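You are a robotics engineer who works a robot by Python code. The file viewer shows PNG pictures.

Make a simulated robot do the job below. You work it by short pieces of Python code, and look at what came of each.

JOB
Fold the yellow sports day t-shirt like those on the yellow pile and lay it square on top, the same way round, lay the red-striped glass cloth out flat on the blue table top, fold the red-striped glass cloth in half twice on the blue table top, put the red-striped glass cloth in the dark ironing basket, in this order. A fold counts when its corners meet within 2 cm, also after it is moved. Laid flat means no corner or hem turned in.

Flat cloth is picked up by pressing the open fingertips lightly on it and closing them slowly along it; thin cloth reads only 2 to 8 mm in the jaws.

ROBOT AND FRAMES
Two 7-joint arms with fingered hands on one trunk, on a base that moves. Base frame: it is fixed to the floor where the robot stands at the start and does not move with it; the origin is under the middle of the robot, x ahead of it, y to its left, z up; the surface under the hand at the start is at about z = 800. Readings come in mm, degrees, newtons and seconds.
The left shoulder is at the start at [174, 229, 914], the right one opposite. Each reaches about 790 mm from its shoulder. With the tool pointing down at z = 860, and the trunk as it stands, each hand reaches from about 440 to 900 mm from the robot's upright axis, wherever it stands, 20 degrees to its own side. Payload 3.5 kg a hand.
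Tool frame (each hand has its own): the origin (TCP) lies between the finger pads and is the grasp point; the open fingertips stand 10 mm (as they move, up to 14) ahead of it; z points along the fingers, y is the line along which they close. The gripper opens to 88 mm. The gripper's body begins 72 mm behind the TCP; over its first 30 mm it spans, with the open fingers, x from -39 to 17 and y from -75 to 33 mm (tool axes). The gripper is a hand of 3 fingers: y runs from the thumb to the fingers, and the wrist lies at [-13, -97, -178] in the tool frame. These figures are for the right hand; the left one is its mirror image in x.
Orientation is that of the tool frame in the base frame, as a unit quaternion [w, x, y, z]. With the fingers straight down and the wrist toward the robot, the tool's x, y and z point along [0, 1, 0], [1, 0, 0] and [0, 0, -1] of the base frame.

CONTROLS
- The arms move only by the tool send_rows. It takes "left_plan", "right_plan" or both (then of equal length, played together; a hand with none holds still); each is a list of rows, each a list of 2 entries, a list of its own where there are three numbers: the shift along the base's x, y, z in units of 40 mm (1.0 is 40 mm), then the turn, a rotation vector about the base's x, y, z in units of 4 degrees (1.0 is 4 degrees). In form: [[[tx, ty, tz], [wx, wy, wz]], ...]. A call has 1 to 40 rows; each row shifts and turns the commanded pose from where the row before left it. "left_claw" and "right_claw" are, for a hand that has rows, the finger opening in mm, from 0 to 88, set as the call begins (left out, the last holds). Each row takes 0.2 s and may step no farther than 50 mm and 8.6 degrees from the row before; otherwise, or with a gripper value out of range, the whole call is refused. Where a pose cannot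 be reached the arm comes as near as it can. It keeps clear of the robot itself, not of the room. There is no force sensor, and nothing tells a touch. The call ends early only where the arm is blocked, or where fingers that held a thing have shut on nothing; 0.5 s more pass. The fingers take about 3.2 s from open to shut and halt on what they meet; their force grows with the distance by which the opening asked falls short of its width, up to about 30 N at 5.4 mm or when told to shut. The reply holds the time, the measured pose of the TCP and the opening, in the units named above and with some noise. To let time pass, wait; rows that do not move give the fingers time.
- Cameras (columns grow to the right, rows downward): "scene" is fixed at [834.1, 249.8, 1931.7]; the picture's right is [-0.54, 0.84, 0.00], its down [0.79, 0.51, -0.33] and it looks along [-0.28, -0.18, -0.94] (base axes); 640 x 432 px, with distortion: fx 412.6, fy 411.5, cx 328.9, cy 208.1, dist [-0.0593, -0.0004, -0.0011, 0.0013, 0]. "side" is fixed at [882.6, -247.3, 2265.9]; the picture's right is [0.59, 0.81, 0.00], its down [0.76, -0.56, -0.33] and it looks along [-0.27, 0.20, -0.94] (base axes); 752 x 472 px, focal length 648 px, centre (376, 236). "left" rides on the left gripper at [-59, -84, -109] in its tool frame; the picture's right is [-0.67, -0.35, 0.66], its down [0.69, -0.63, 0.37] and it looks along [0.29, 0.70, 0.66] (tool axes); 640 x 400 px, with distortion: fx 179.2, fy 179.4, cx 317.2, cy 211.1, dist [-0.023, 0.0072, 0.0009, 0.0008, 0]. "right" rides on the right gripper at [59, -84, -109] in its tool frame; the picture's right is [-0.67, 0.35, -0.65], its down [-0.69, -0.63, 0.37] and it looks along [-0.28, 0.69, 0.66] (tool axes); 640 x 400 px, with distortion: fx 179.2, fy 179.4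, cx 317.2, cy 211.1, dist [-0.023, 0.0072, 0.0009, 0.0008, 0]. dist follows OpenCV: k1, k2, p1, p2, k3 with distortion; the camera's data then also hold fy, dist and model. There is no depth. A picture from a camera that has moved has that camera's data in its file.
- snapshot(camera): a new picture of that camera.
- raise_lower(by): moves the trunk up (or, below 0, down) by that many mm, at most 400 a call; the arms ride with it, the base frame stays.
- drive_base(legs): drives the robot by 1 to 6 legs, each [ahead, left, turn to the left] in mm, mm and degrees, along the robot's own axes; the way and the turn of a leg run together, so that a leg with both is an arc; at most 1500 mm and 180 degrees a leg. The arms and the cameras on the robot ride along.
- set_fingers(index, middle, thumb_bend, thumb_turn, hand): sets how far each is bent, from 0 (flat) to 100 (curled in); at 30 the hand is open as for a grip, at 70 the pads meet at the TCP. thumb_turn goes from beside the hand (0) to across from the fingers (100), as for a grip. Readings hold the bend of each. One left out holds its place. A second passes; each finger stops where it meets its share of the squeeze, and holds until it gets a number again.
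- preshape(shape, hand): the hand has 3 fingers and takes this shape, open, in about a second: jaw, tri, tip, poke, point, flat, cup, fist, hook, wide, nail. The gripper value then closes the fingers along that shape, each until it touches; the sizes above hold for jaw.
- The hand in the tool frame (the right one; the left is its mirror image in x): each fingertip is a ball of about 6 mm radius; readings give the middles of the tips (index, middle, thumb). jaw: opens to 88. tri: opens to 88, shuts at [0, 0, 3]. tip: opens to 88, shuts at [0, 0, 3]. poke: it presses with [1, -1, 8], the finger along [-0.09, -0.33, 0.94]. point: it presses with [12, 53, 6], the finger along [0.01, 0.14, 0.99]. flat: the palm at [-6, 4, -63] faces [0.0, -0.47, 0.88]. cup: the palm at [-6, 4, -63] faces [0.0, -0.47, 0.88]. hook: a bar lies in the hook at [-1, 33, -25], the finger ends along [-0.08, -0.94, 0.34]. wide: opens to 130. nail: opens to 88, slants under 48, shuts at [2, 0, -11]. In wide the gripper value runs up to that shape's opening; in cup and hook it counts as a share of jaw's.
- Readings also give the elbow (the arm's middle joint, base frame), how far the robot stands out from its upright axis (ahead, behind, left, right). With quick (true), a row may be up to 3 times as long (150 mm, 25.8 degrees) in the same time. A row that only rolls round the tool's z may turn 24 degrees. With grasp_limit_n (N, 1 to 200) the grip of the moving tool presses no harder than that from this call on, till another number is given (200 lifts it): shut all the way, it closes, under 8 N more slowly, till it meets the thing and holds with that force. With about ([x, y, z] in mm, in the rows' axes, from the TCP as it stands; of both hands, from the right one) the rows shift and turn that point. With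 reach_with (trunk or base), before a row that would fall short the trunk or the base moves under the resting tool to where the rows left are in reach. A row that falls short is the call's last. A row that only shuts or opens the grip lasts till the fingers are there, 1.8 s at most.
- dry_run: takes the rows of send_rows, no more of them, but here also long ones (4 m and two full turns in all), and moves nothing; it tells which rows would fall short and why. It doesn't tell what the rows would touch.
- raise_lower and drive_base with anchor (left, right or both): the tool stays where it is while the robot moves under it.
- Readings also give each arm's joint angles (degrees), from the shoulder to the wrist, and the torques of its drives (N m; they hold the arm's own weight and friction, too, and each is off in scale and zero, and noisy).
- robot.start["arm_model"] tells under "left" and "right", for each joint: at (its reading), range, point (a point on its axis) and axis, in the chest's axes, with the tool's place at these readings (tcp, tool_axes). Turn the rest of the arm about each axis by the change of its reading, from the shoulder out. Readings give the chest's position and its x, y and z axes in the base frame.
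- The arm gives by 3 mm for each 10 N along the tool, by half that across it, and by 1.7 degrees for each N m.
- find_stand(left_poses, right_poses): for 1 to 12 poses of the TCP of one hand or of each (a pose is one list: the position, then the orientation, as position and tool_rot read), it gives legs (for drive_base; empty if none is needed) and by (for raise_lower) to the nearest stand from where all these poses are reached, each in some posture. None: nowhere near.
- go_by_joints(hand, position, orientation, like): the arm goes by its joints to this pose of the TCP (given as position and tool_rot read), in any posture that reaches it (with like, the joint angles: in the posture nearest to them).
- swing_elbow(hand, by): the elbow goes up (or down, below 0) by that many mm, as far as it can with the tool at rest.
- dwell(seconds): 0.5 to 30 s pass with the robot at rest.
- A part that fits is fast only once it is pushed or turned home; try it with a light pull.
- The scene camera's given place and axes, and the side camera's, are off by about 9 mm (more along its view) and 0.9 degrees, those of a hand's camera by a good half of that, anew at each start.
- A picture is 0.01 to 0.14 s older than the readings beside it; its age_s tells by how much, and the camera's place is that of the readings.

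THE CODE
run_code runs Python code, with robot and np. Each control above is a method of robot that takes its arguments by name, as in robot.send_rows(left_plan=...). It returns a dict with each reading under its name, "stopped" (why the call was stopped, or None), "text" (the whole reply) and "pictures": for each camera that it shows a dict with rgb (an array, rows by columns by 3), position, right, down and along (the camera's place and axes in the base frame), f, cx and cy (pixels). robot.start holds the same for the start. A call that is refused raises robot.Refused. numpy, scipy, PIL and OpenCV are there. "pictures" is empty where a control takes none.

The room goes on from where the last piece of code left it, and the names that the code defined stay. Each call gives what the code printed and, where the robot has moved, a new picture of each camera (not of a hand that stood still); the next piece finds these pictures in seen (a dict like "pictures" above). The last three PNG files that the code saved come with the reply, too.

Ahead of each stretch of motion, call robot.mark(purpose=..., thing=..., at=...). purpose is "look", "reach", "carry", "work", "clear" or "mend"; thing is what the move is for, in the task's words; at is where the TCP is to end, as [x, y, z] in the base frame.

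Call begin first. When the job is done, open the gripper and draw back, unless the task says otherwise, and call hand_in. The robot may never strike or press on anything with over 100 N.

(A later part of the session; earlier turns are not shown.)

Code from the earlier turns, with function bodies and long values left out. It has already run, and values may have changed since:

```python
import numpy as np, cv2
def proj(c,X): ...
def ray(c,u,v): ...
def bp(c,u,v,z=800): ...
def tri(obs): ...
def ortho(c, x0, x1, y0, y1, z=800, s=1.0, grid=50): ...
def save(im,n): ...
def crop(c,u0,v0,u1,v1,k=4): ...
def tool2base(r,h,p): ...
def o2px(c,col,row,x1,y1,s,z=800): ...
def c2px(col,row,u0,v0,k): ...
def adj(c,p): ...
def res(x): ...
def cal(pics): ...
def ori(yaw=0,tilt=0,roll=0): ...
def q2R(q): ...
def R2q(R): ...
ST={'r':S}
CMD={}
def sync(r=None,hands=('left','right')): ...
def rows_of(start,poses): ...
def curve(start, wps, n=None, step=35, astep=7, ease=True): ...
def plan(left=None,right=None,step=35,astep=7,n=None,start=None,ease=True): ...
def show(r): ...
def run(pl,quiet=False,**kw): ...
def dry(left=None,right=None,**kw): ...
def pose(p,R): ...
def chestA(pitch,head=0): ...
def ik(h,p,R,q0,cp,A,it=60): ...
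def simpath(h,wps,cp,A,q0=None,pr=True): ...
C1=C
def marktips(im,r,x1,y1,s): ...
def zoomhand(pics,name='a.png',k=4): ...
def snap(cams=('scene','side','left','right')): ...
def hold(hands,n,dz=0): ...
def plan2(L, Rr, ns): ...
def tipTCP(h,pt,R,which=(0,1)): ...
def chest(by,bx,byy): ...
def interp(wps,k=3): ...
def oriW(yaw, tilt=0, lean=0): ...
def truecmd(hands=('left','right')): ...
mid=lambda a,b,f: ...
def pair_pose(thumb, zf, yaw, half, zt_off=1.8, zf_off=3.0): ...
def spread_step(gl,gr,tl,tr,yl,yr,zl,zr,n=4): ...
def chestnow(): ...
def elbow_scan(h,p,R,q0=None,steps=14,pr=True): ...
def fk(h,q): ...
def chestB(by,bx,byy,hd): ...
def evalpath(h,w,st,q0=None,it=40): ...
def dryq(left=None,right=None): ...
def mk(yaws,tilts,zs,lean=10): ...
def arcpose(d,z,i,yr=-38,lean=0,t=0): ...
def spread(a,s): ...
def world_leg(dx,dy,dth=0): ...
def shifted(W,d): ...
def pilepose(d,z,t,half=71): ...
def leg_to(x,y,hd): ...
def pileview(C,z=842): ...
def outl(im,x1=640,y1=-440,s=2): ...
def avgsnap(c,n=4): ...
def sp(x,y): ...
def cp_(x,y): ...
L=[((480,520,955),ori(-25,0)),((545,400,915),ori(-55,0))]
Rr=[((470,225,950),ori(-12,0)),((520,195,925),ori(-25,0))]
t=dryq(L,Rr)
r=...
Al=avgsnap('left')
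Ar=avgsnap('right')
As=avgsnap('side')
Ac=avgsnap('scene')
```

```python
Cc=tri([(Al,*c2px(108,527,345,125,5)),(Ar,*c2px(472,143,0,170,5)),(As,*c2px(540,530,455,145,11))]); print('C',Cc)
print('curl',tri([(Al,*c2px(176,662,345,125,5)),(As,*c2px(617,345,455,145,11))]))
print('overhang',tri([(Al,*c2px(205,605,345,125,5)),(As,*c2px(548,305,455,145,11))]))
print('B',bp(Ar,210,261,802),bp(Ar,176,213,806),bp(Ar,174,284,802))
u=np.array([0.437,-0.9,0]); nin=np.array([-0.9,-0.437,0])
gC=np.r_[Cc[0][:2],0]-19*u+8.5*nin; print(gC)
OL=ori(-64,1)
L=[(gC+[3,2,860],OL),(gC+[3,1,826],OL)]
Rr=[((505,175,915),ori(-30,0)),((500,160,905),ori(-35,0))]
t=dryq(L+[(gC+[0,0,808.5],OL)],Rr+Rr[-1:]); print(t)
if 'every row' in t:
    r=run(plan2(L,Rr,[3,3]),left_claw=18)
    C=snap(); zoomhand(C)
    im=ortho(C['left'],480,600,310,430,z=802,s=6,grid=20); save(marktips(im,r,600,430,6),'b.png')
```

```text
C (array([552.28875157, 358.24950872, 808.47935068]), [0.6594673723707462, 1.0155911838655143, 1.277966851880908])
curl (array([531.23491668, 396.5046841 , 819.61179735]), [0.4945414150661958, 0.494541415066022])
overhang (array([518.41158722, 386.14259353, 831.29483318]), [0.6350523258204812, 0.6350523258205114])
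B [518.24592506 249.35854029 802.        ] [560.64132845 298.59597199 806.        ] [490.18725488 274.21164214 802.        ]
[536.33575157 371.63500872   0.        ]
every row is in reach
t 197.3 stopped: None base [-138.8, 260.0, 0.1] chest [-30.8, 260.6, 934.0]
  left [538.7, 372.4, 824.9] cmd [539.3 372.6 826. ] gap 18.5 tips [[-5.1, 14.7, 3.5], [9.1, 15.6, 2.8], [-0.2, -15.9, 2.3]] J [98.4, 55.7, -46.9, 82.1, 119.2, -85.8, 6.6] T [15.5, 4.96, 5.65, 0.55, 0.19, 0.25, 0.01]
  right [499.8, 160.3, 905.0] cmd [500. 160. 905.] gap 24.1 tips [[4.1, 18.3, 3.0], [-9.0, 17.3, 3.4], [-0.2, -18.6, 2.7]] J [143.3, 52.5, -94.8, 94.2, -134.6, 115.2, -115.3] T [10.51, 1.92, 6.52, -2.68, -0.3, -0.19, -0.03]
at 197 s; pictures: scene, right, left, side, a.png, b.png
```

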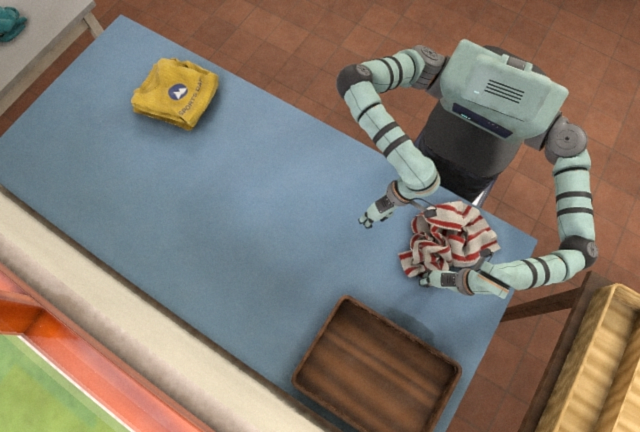

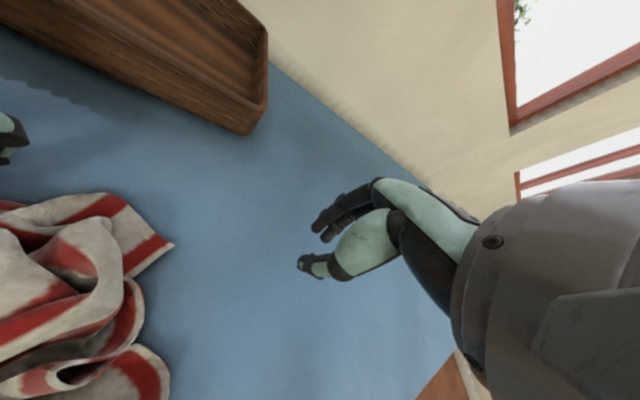

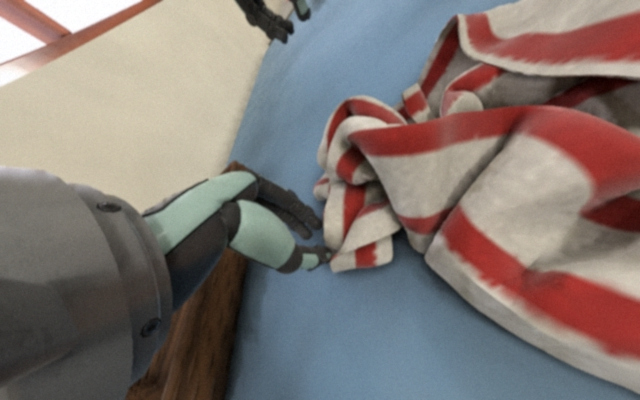

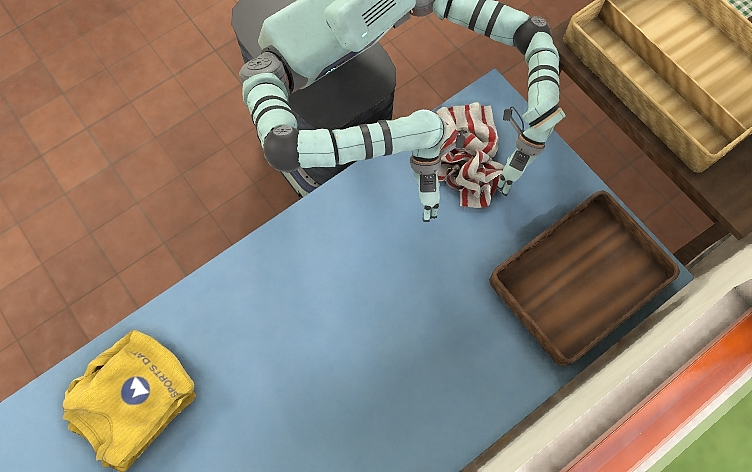

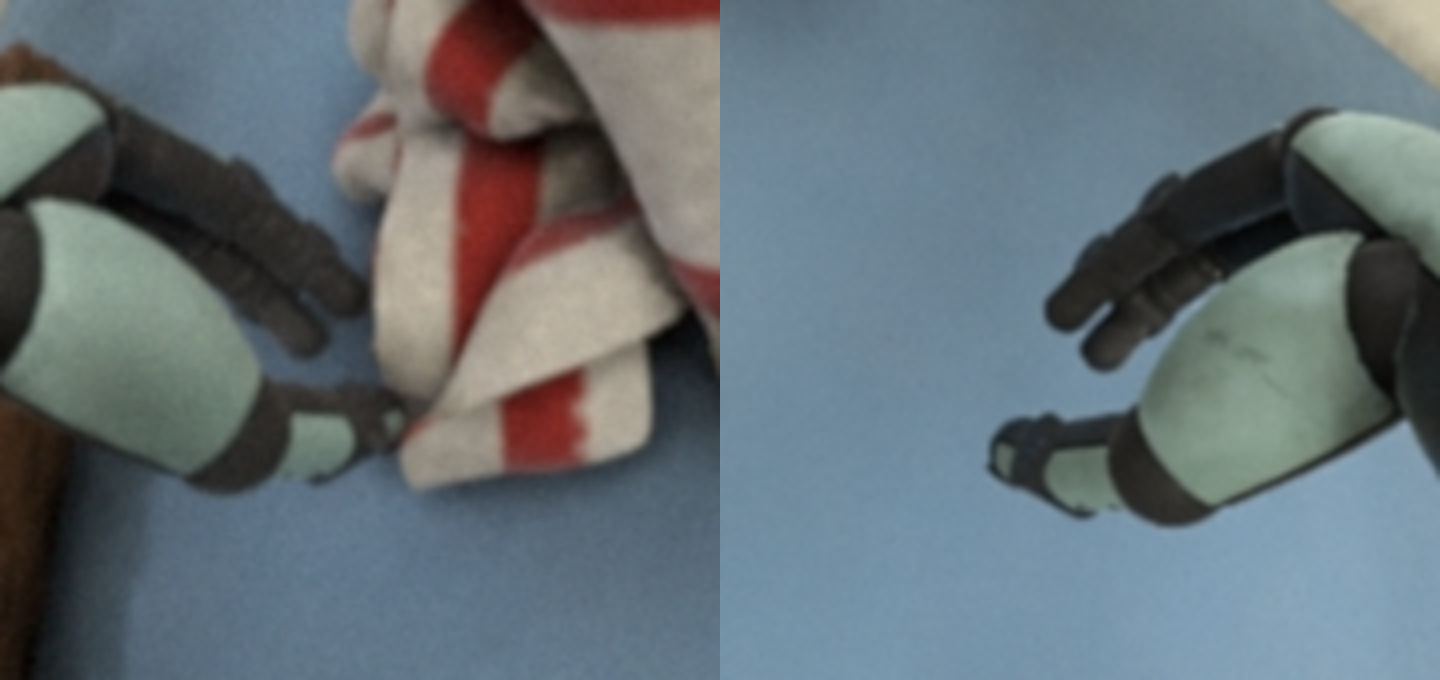

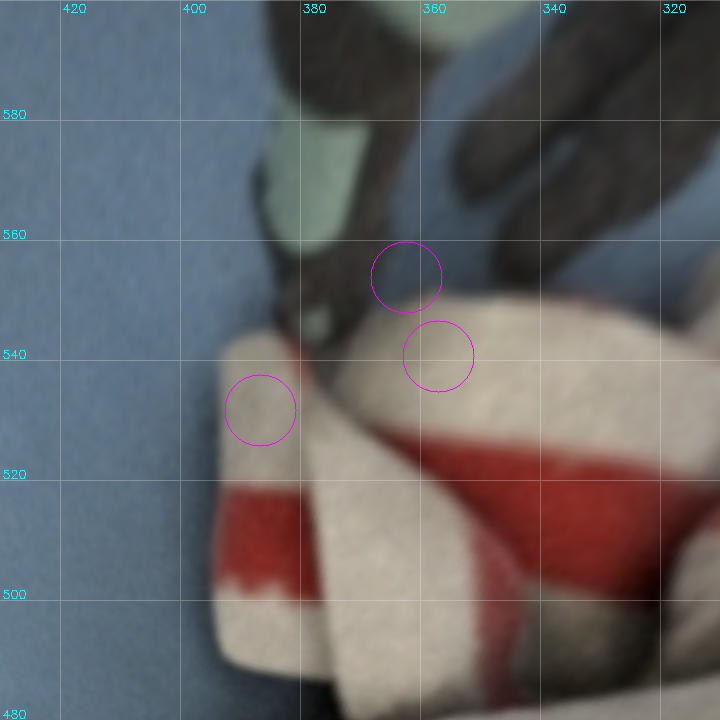

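```python
gC=gC+[1.5,-0.5,0]
r=run(plan2([(gC+[0,0,809.5],OL)],None,[3]))
C=snap(); a=np.hstack([crop(C['left'],250,170,410,310,4),crop(C['side'],470,150,550,220,8)])
r=run(hold(['left'],5,-0.5),left_claw=0)
C=snap(); b=np.hstack([crop(C['left'],250,170,410,310,4),crop(C['side'],470,150,550,220,8)])
save(np.vstack([a,b]),'a.png')
```

```text
t 198.3 stopped: None base [-138.8, 260.0, 0.1] chest [-31.5, 260.5, 934.2]
  left [537.1, 370.3, 810.7] cmd [537.8 371.1 809.5] gap 18.9 tips [[-5.1, 14.7, 3.5], [9.1, 15.6, 2.8], [0.7, -15.9, 1.7]] J [96.7, 55.4, -47.0, 83.0, 117.4, -84.1, 6.2] T [13.09, 3.76, 4.22, 0.68, 0.21, 0.05, 0.02]
  right [499.3, 160.4, 905.4] cmd [500. 160. 905.] gap 24.1 tips [[4.1, 18.3, 3.0], [-9.0, 17.3, 3.4], [-0.2, -18.6, 2.7]] J [143.2, 52.5, -94.8, 94.2, -134.6, 115.2, -115.3] T [10.65, 1.67, 6.37, -2.74, -0.32, -0.2, 0.0]
t 200.6 stopped: None base [-138.8, 260.0, 0.1] chest [-31.2, 260.4, 934.0]
  left [536.8, 370.4, 809.5] cmd [537.8 371.1 809. ] gap 0.0 tips [[-4.9, -6.1, 0.9], [9.9, -3.6, 1.6], [2.3, -1.5, 0.5]] J [96.5, 55.5, -47.0, 83.2, 117.3, -84.0, 6.2] T [13.49, 4.96, 4.77, 0.68, 0.05, 0.09, -0.01]
  right [499.6, 160.3, 905.2] cmd [500. 160. 905.] gap 24.1 tips [[4.1, 18.3, 3.0], [-9.0, 17.3, 3.4], [-0.2, -18.6, 2.7]] J [143.2, 52.5, -94.8, 94.2, -134.6, 115.2, -115.3] T [10.93, 2.16, 6.46, -2.36, -0.33, -0.12, 0.03]
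at 201 s; pictures: scene, left, side, a.png
```

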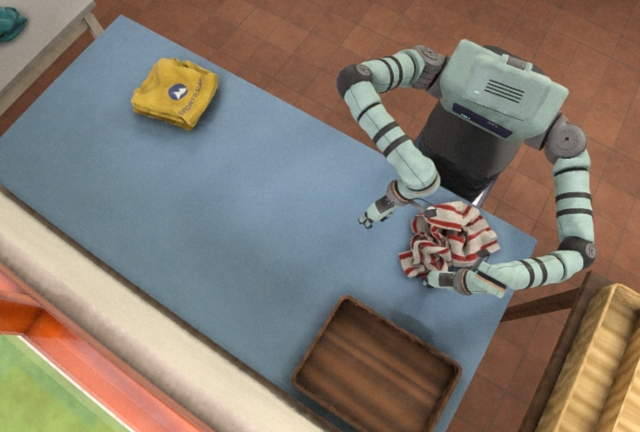

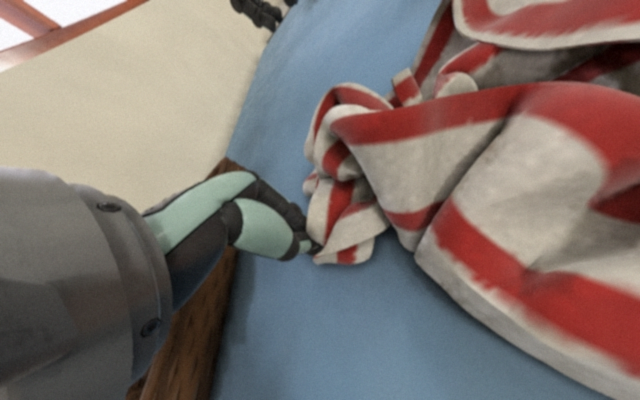

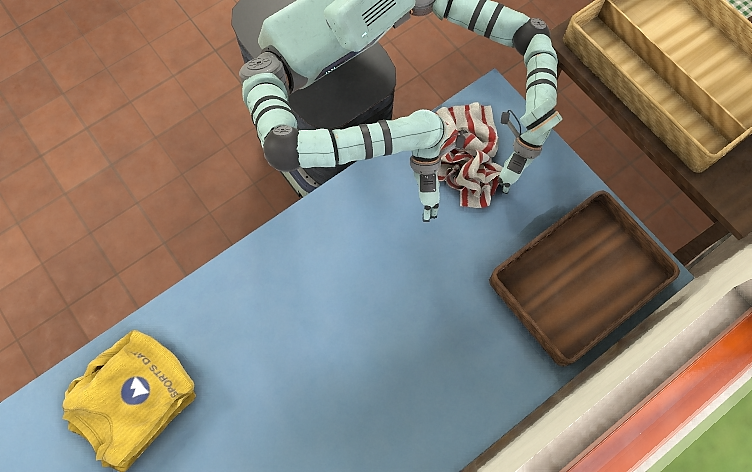

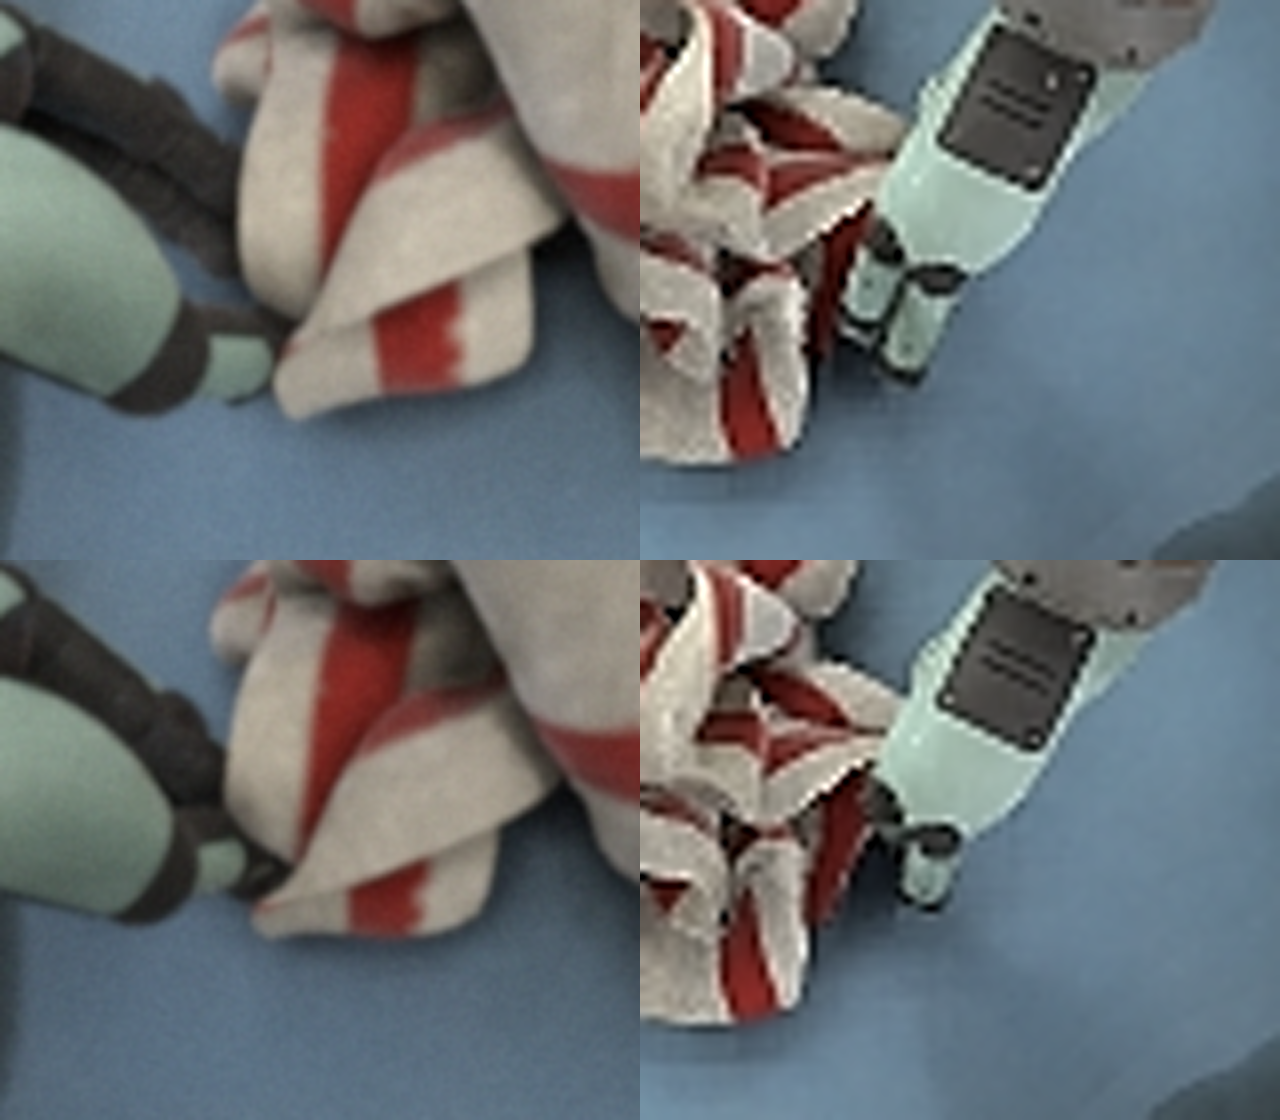

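```python
P=snap()
print(P.keys())
print(CMD)
r=ST['r']
print({k:(v if k not in('text','pictures') else '') for k,v in r.items()})
im=ortho(P['side'],230,730,120,620,z=802,s=2,grid=50); save(im,'a.png')
im=ortho(P['scene'],230,730,120,620,z=802,s=2,grid=50); save(im,'b.png')
import inspect
```

```text
dict_keys(['scene', 'side', 'left', 'right'])
{'left': (array([537.83575157, 371.13500872, 809.        ]), Rotation.from_matrix(array([[ 8.98794046e-01,  4.38304381e-01,  7.65063142e-03],
                            [ 4.38371147e-01, -8.98657156e-01, -1.56861190e-02],
                            [ 4.33680869e-19,  1.74524064e-02, -9.99847695e-01]]))), 'right': (array([500., 160., 905.]), Rotation.from_matrix(array([[ 0.57357644,  0.81915204,  0.        ],
                            [ 0.81915204, -0.57357644,  0.        ],
                            [ 0.        ,  0.        , -1.        ]])))}
{'stopped': None, 'text': '', 'time': 200.6, 'left_position': [536.8, 370.4, 809.5], 'left_tool_rot': [0.009, 0.974, 0.226, 0.003], 'left_finger_gap': 0.0, 'left_shape': 'jaw', 'left_bend': [73.0, 73.0, 75.0, 100.0], 'left_fingertips': [[-4.9, -6.1, 0.9], [9.9, -3.6, 1.6], [2.3, -1.5, 0.5]], 'left_joint angles': [96.5, 55.5, -47.0, 83.2, 117.3, -84.0, 6.2], 'left_joint torques': [13.49, 4.96, 4.77, 0.68, 0.05, 0.09, -0.01], 'left_elbow': [288.0, 644.0, 909.0], 'right_position': [499.6, 160.3, 905.2], 'right_tool_rot': [0.001, 0.886, 0.463, 0.0], 'right_finger_gap': 24.1, 'right_shape': 'jaw', 'right_bend': [59.0, 59.0, 60.0, 100.0], 'right_fingertips': [[4.1, 18.3, 3.0], [-9.0, 17.3, 3.4], [-0.2, -18.6, 2.7]], 'right_joint angles': [143.2, 52.5, -94.8, 94.2, -134.6, 115.2, -115.3], 'right_joint torques': [10.93, 2.16, 6.46, -2.36, -0.33, -0.12, 0.03], 'right_elbow': [275.0, -51.0, 1095.0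], "left joints allow a turn about the tool's z of": [70.0, -110.0], 'trunk travel left (down, up)': [-40.0, 415.0], 'robot x, y, heading': [-138.8, 260.0, 0.1], 'stands out': [710.0, 260.0, 460.0, 380.0], 'chest position': [-31.2, 260.4, 934.0], 'chest axes': [[0.8982, 0.0033, -0.4397], [-0.0038, 1.0, -0.0004], [0.4397, 0.002, 0.8982]], 'pictures': ''}
at 201 s; pictures: a.png, b.png
```

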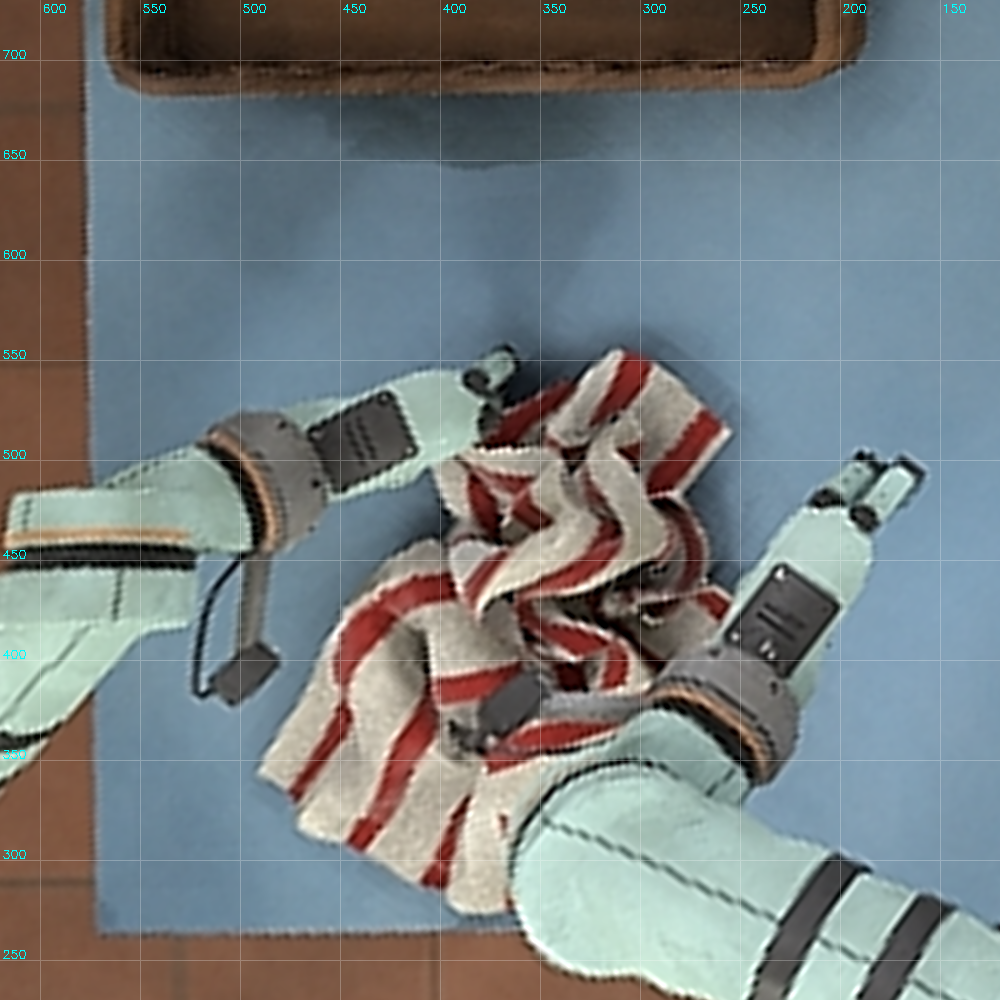

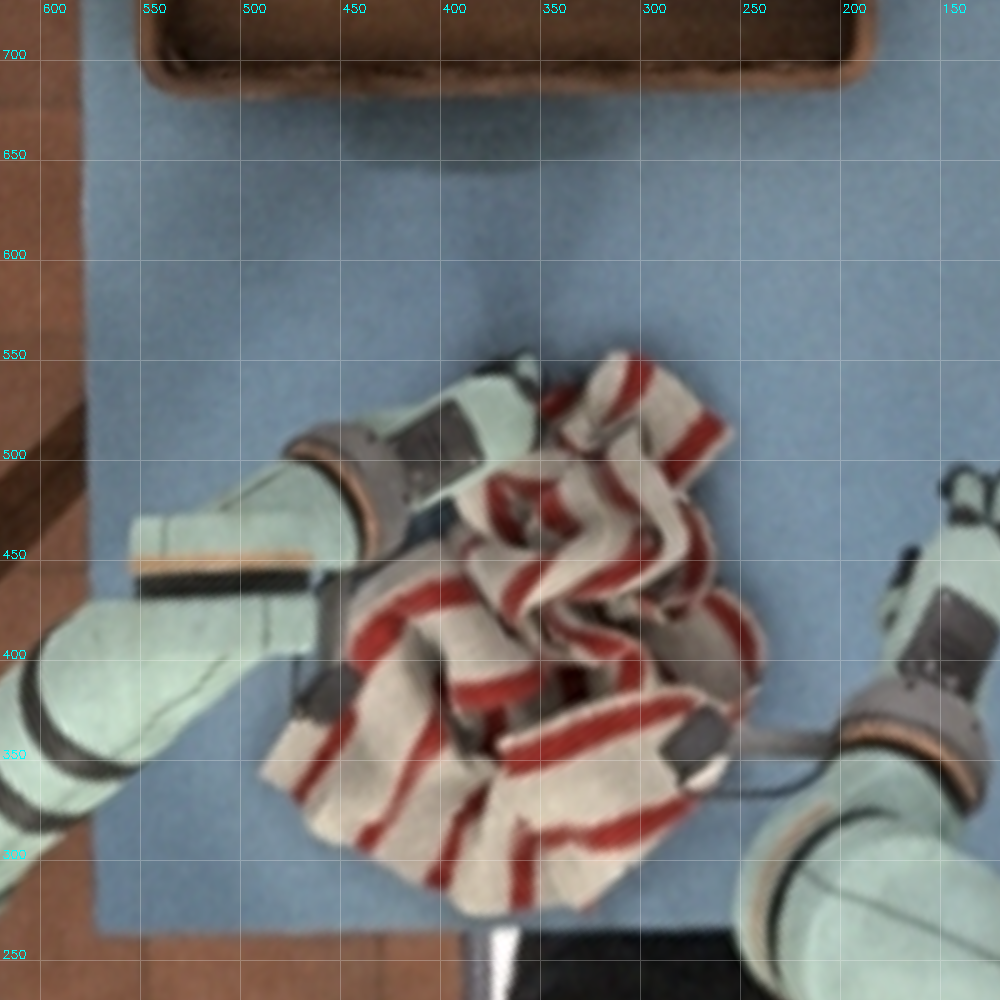

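```python
from PIL import Image
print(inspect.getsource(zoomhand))
save(Image.fromarray(P['left']['rgb']).resize((1280,800),Image.LANCZOS),'a.png')
save(Image.fromarray(P['right']['rgb']).resize((1280,800),Image.LANCZOS),'b.png')
```

```text
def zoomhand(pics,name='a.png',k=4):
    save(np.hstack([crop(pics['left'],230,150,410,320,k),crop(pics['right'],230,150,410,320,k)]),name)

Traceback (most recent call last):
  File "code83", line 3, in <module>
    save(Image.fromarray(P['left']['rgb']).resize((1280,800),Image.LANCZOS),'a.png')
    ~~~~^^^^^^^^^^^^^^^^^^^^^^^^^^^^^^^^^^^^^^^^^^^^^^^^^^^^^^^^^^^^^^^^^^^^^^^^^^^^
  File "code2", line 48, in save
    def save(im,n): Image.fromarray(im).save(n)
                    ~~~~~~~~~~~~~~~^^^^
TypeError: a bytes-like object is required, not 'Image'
at 201 s; pictures: none, as the robot has not moved
```

```python
save(crop(P['left'],120,60,520,360,3),'a.png')
save(crop(P['right'],0,0,640,400,2),'b.png')
```

```text
at 201 s; pictures: a.png, b.png
```

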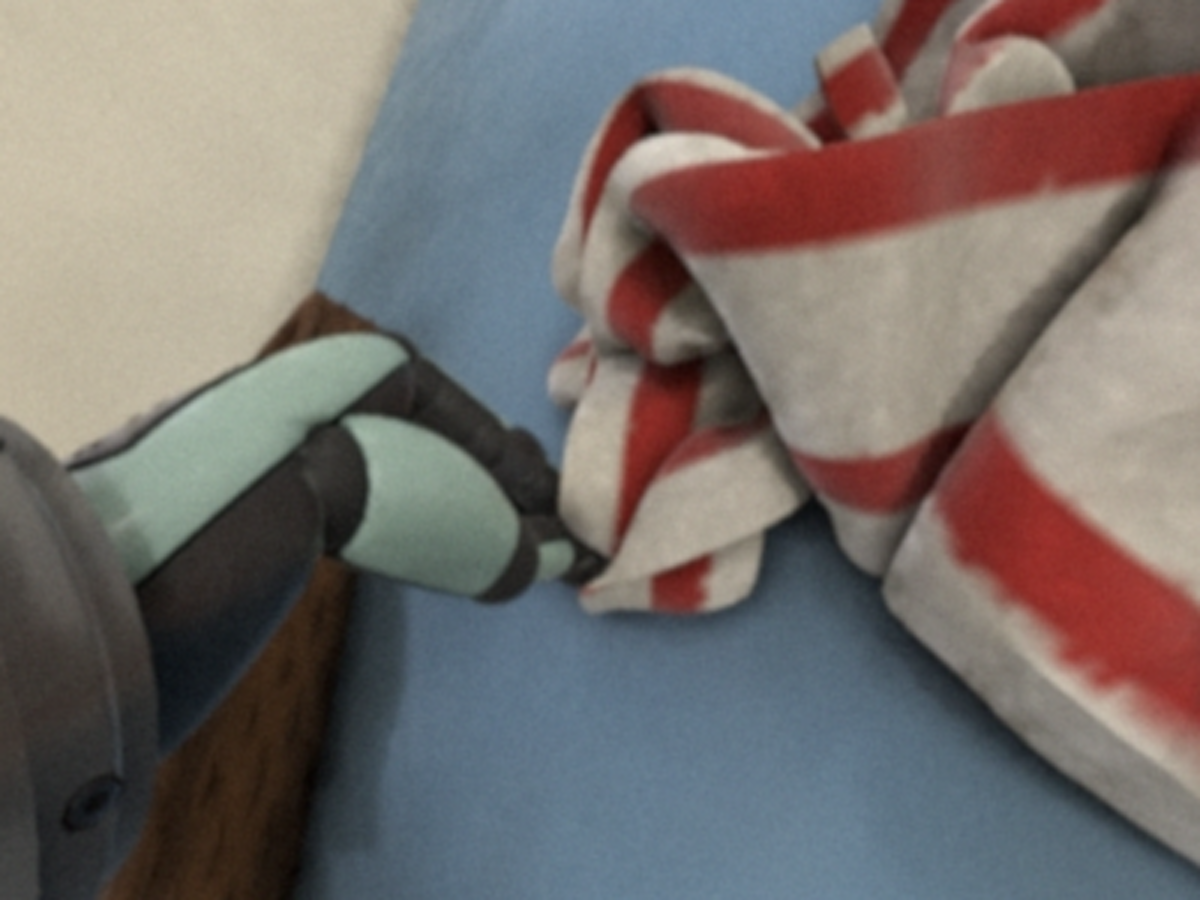

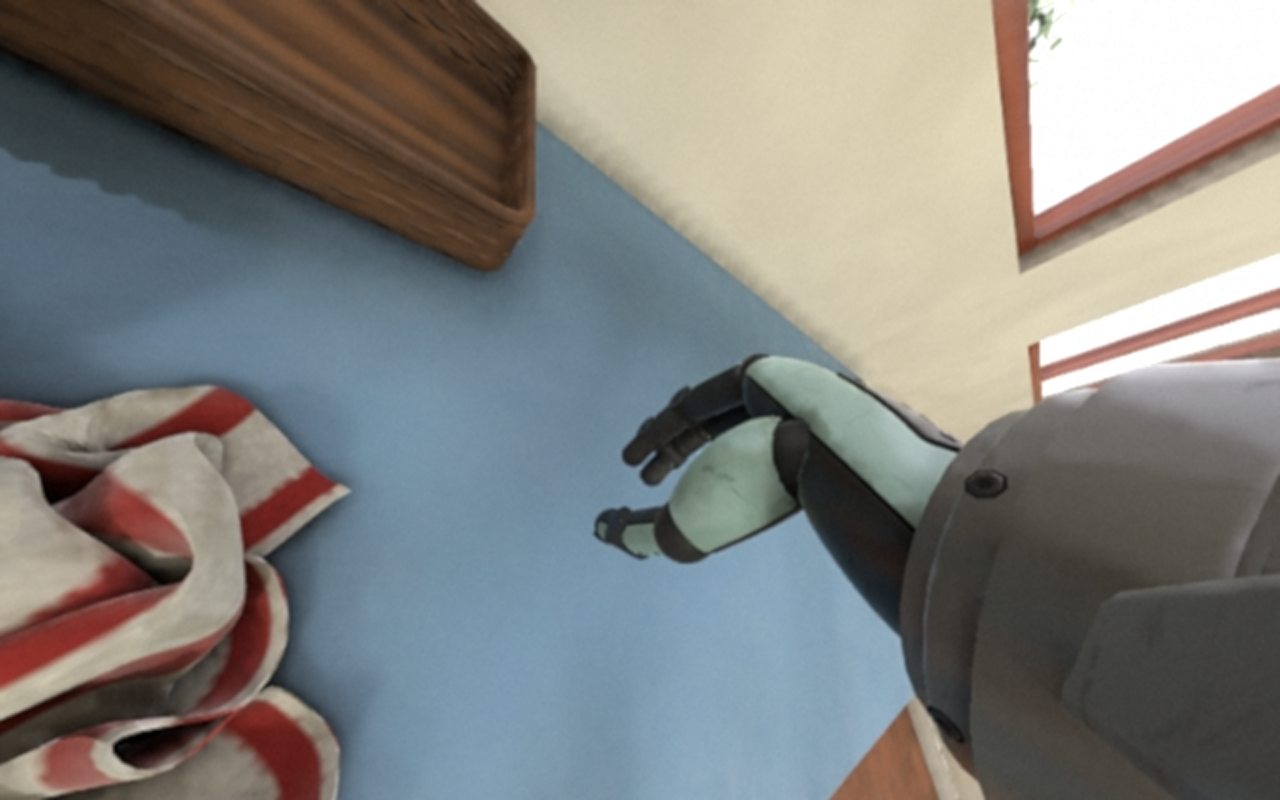

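```python
robot.mark(purpose='work',thing='red-striped glass cloth',at=[555,440,890])
W=[((540,378,835),ori(-60,1)),((555,440,890),ori(-40,0))]
print(dryq(left=W))
r=run(plan(left=W,step=22))
P=snap()
save(ortho(P['side'],230,730,120,620,z=802,s=2,grid=50),'a.png')
save(crop(P['left'],120,60,520,360,3),'b.png')
save(crop(P['right'],0,0,640,400,2),'c.png')
```

```text
every row is in reach
t 202.5 stopped: None base [-138.8, 260.0, 0.1] chest [-30.8, 260.7, 933.9]
  left [554.3, 439.2, 889.0] cmd [555. 440. 890.] gap 0.0 tips [[-7.1, -0.5, 3.5], [9.4, 0.8, 4.1], [2.0, -2.5, 1.1]] J [105.6, 65.0, -49.7, 83.3, 115.9, -89.3, 29.4] T [14.35, 5.2, 5.7, 0.26, 0.05, 0.2, 0.05]
  right [499.9, 160.5, 904.9] cmd [500. 160. 905.] gap 24.1 tips [[4.1, 18.3, 3.0], [-9.0, 17.3, 3.4], [-0.2, -18.6, 2.7]] J [143.3, 52.5, -94.8, 94.2, -134.6, 115.2, -115.3] T [11.22, 1.76, 6.62, -2.31, -0.33, -0.11, 0.0]
at 202 s; pictures: scene, left, side, a.png, b.png, c.png
```

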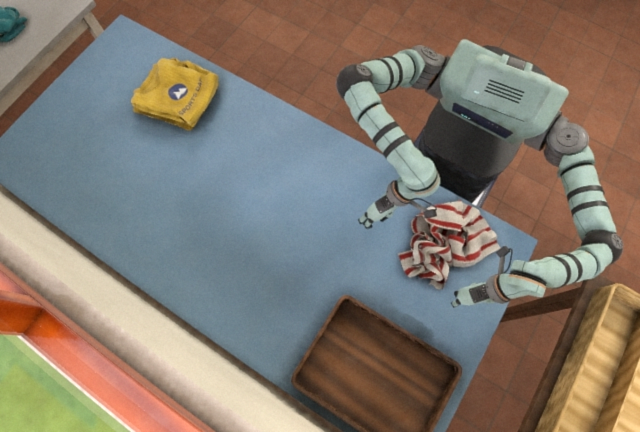

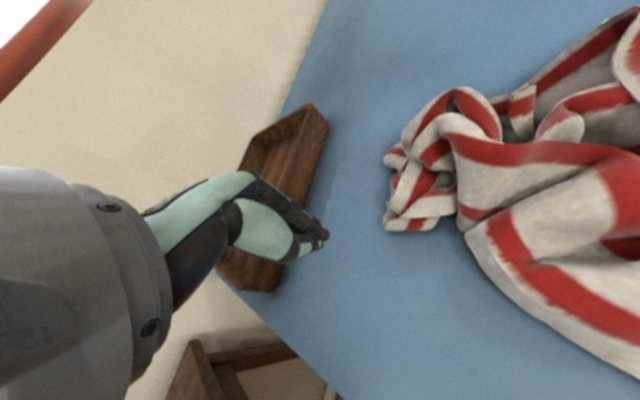

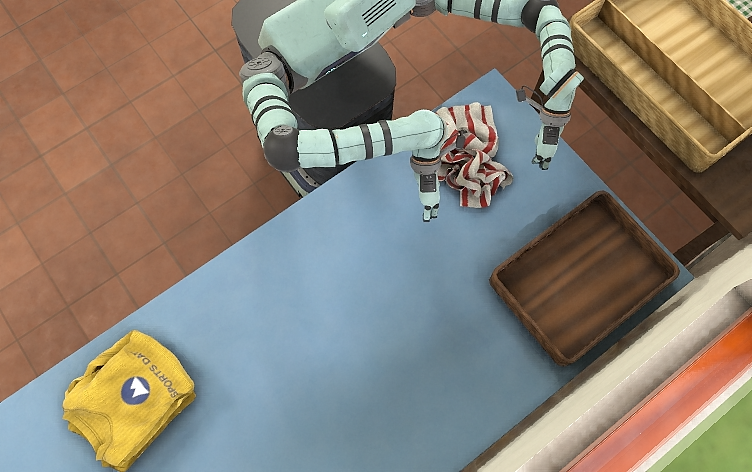

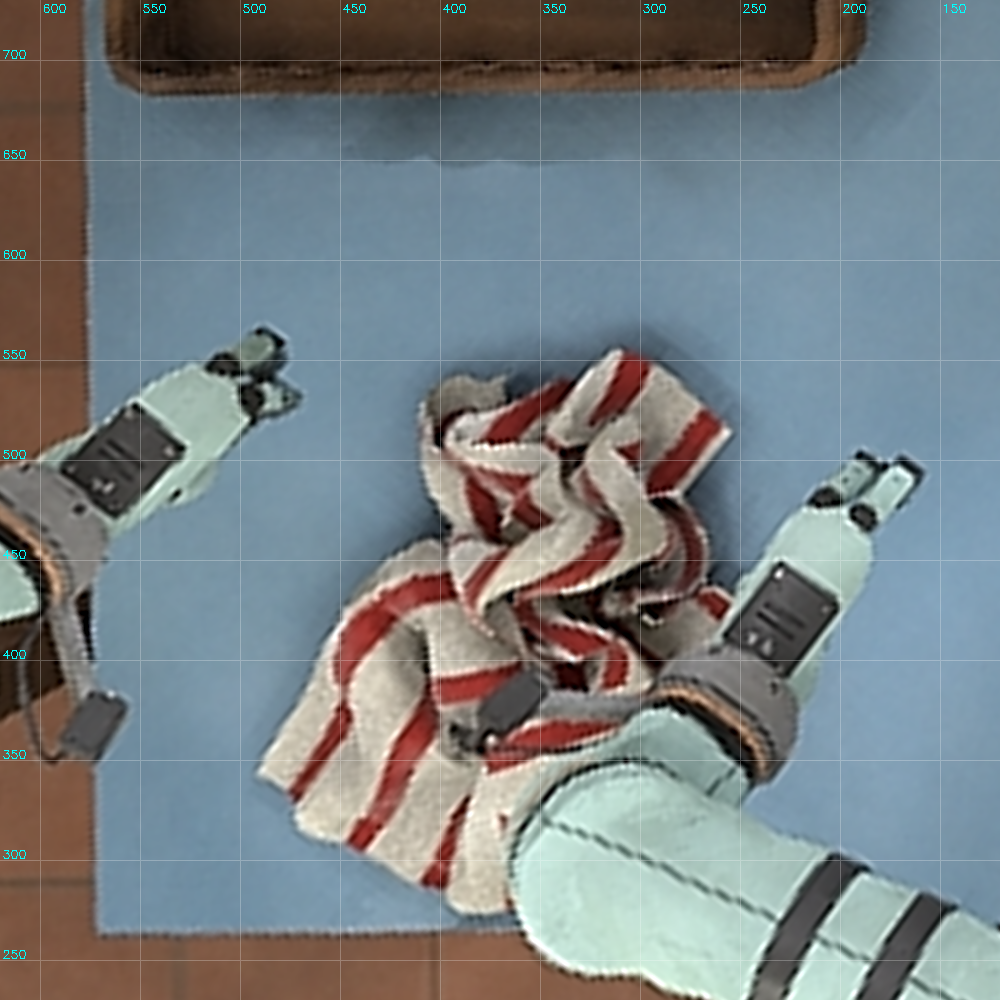

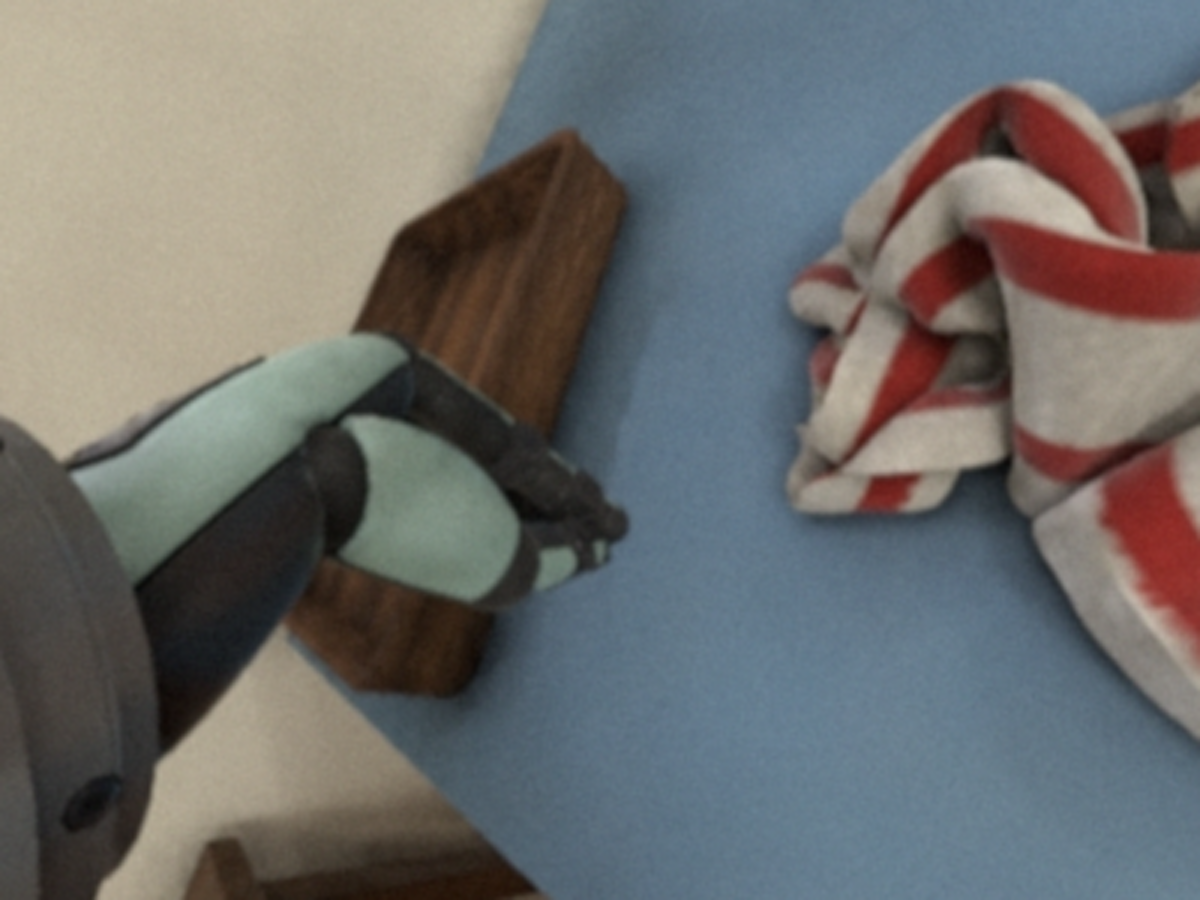

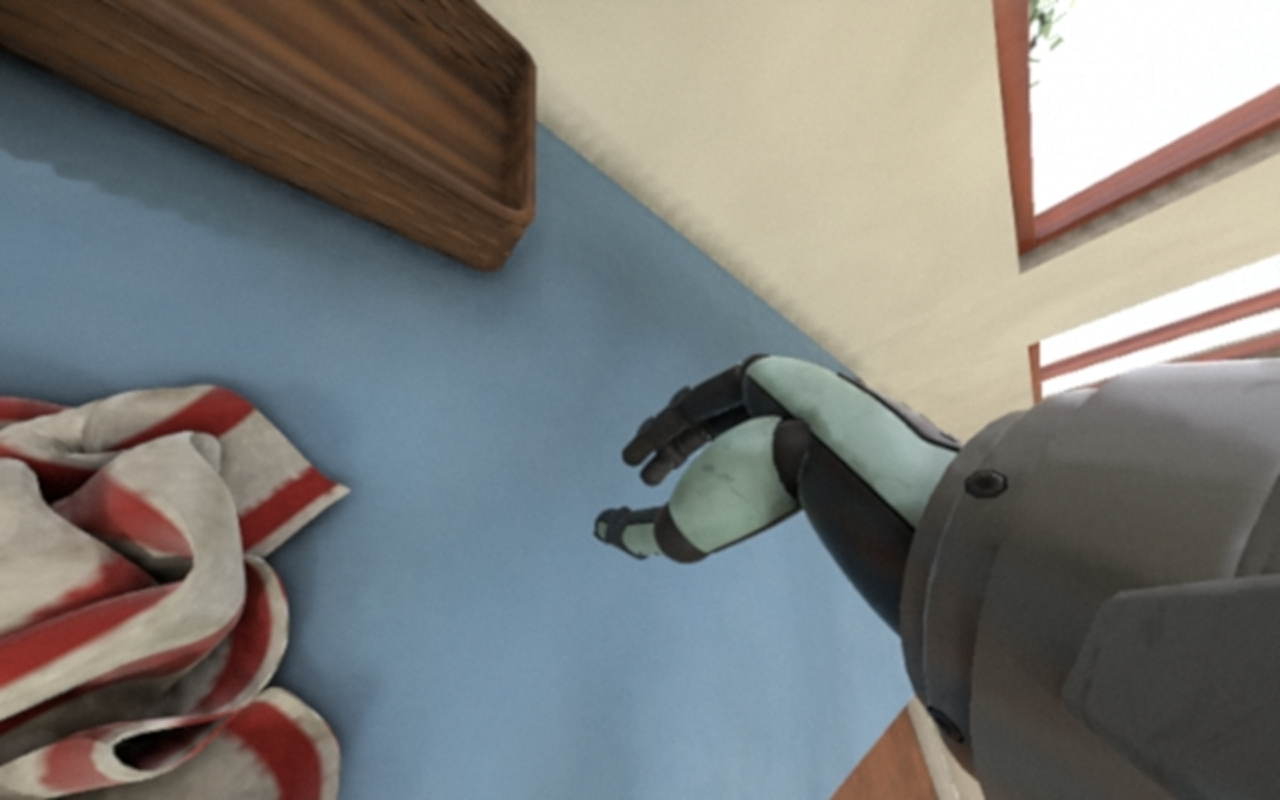

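```python
A={c:avgsnap(c) for c in ('scene','side','left','right')}
save(np.hstack([ortho(A['side'],440,590,320,440,z=806,s=6,grid=20),ortho(A['scene'],440,590,320,440,z=806,s=6,grid=20)]),'a.png')
save(ortho(A['left'],440,590,280,460,z=806,s=6,grid=20),'b.png')
save(crop(A['left'],360,130,480,250,9),'c.png')
```

```text
at 202 s; pictures: a.png, b.png, c.png
```

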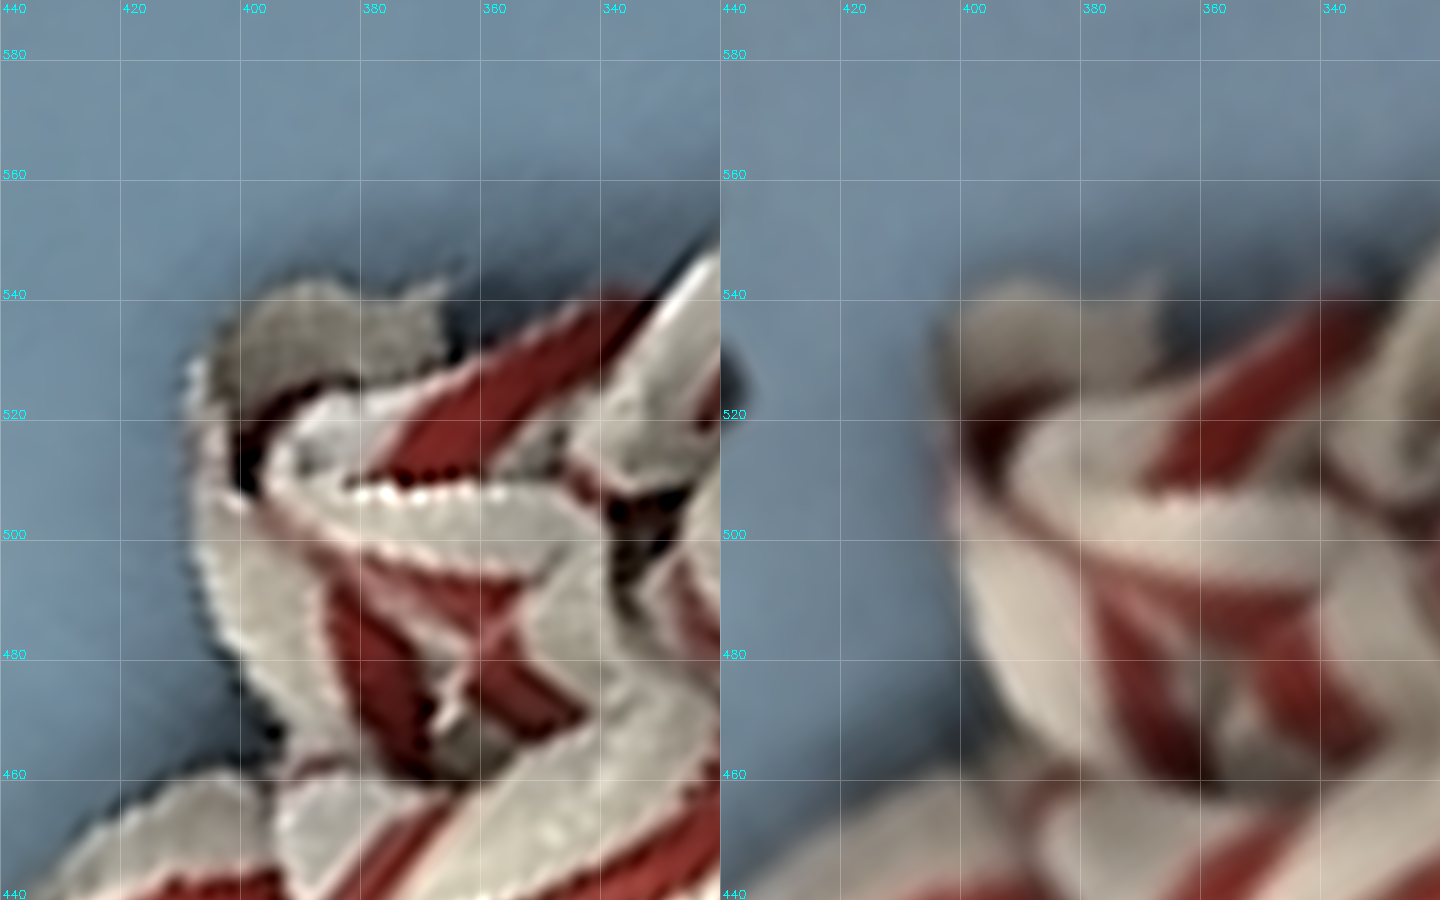

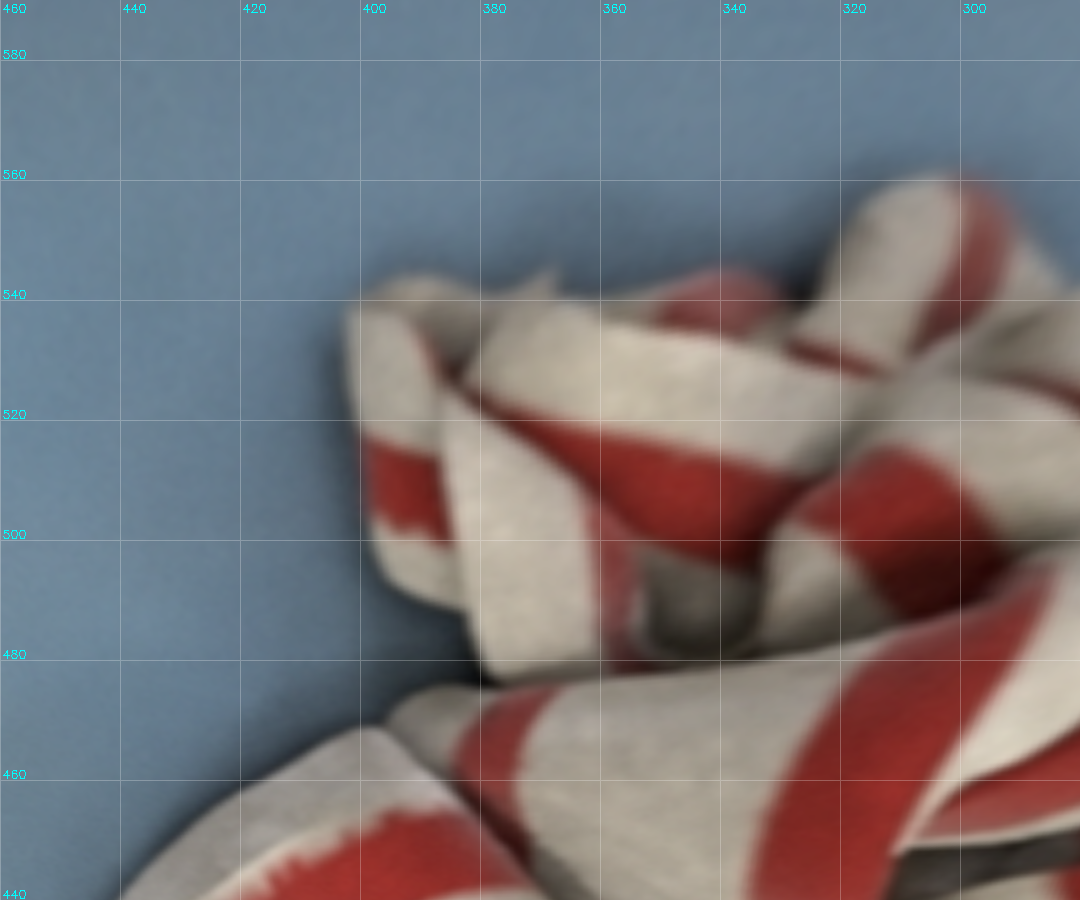

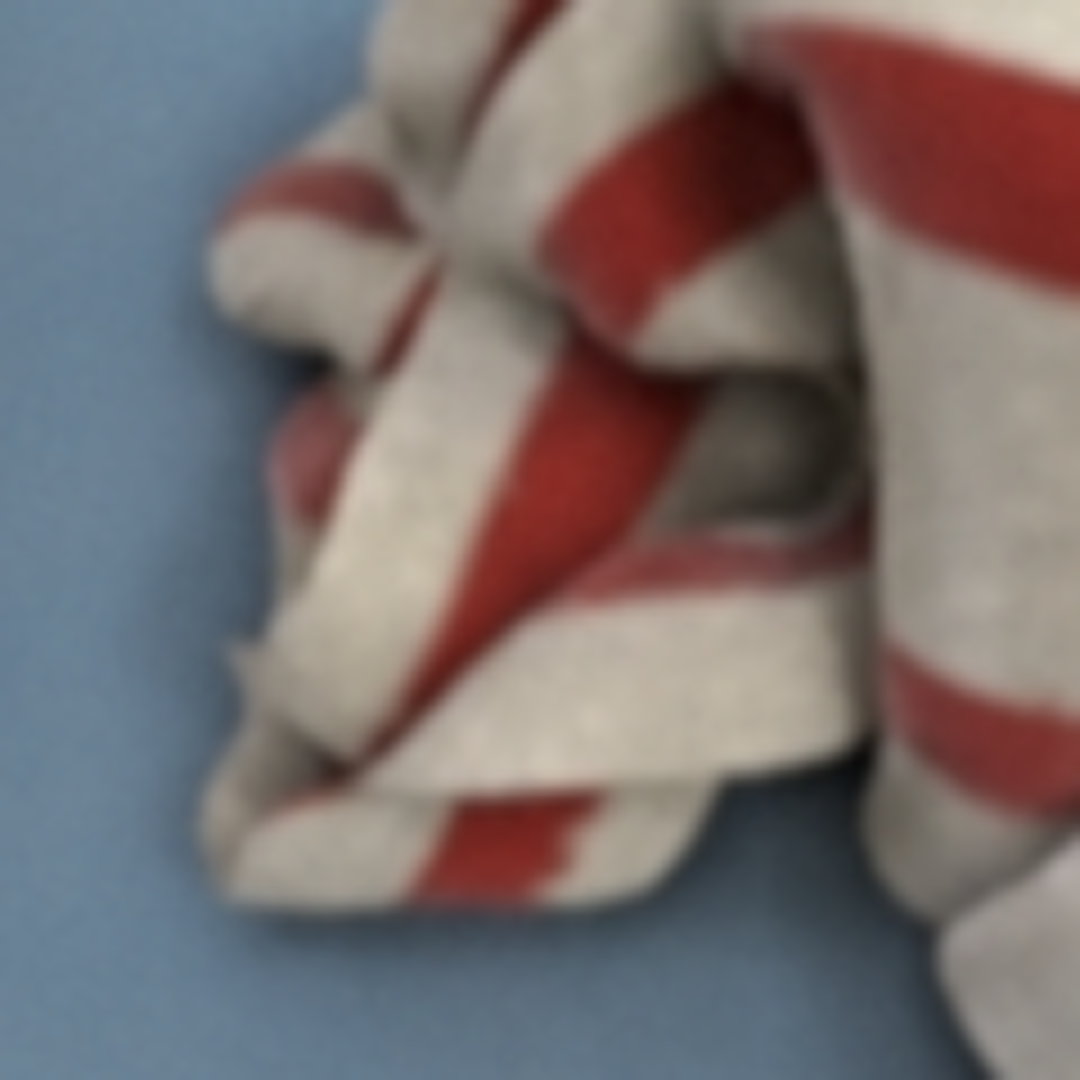

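```python
Rq=ori(-72,0,3)
W1=[((548,392,850),Rq),((542,383,825),Rq),((540,382,809),Rq)]
W2=[((600,368,809),Rq)]
print(dryq(left=W1+W2))
print(evalpath('left',W1+W2,(25,-138.8,260,0.1)))
```

```text
every row is in reach
([0, 0, 0, 0], array([101.30967658,  39.92668605, -37.06942625,  53.99998908,
       115.60842655, -97.0860064 , -13.10642633]))
at 202 s; pictures: scene, side
```

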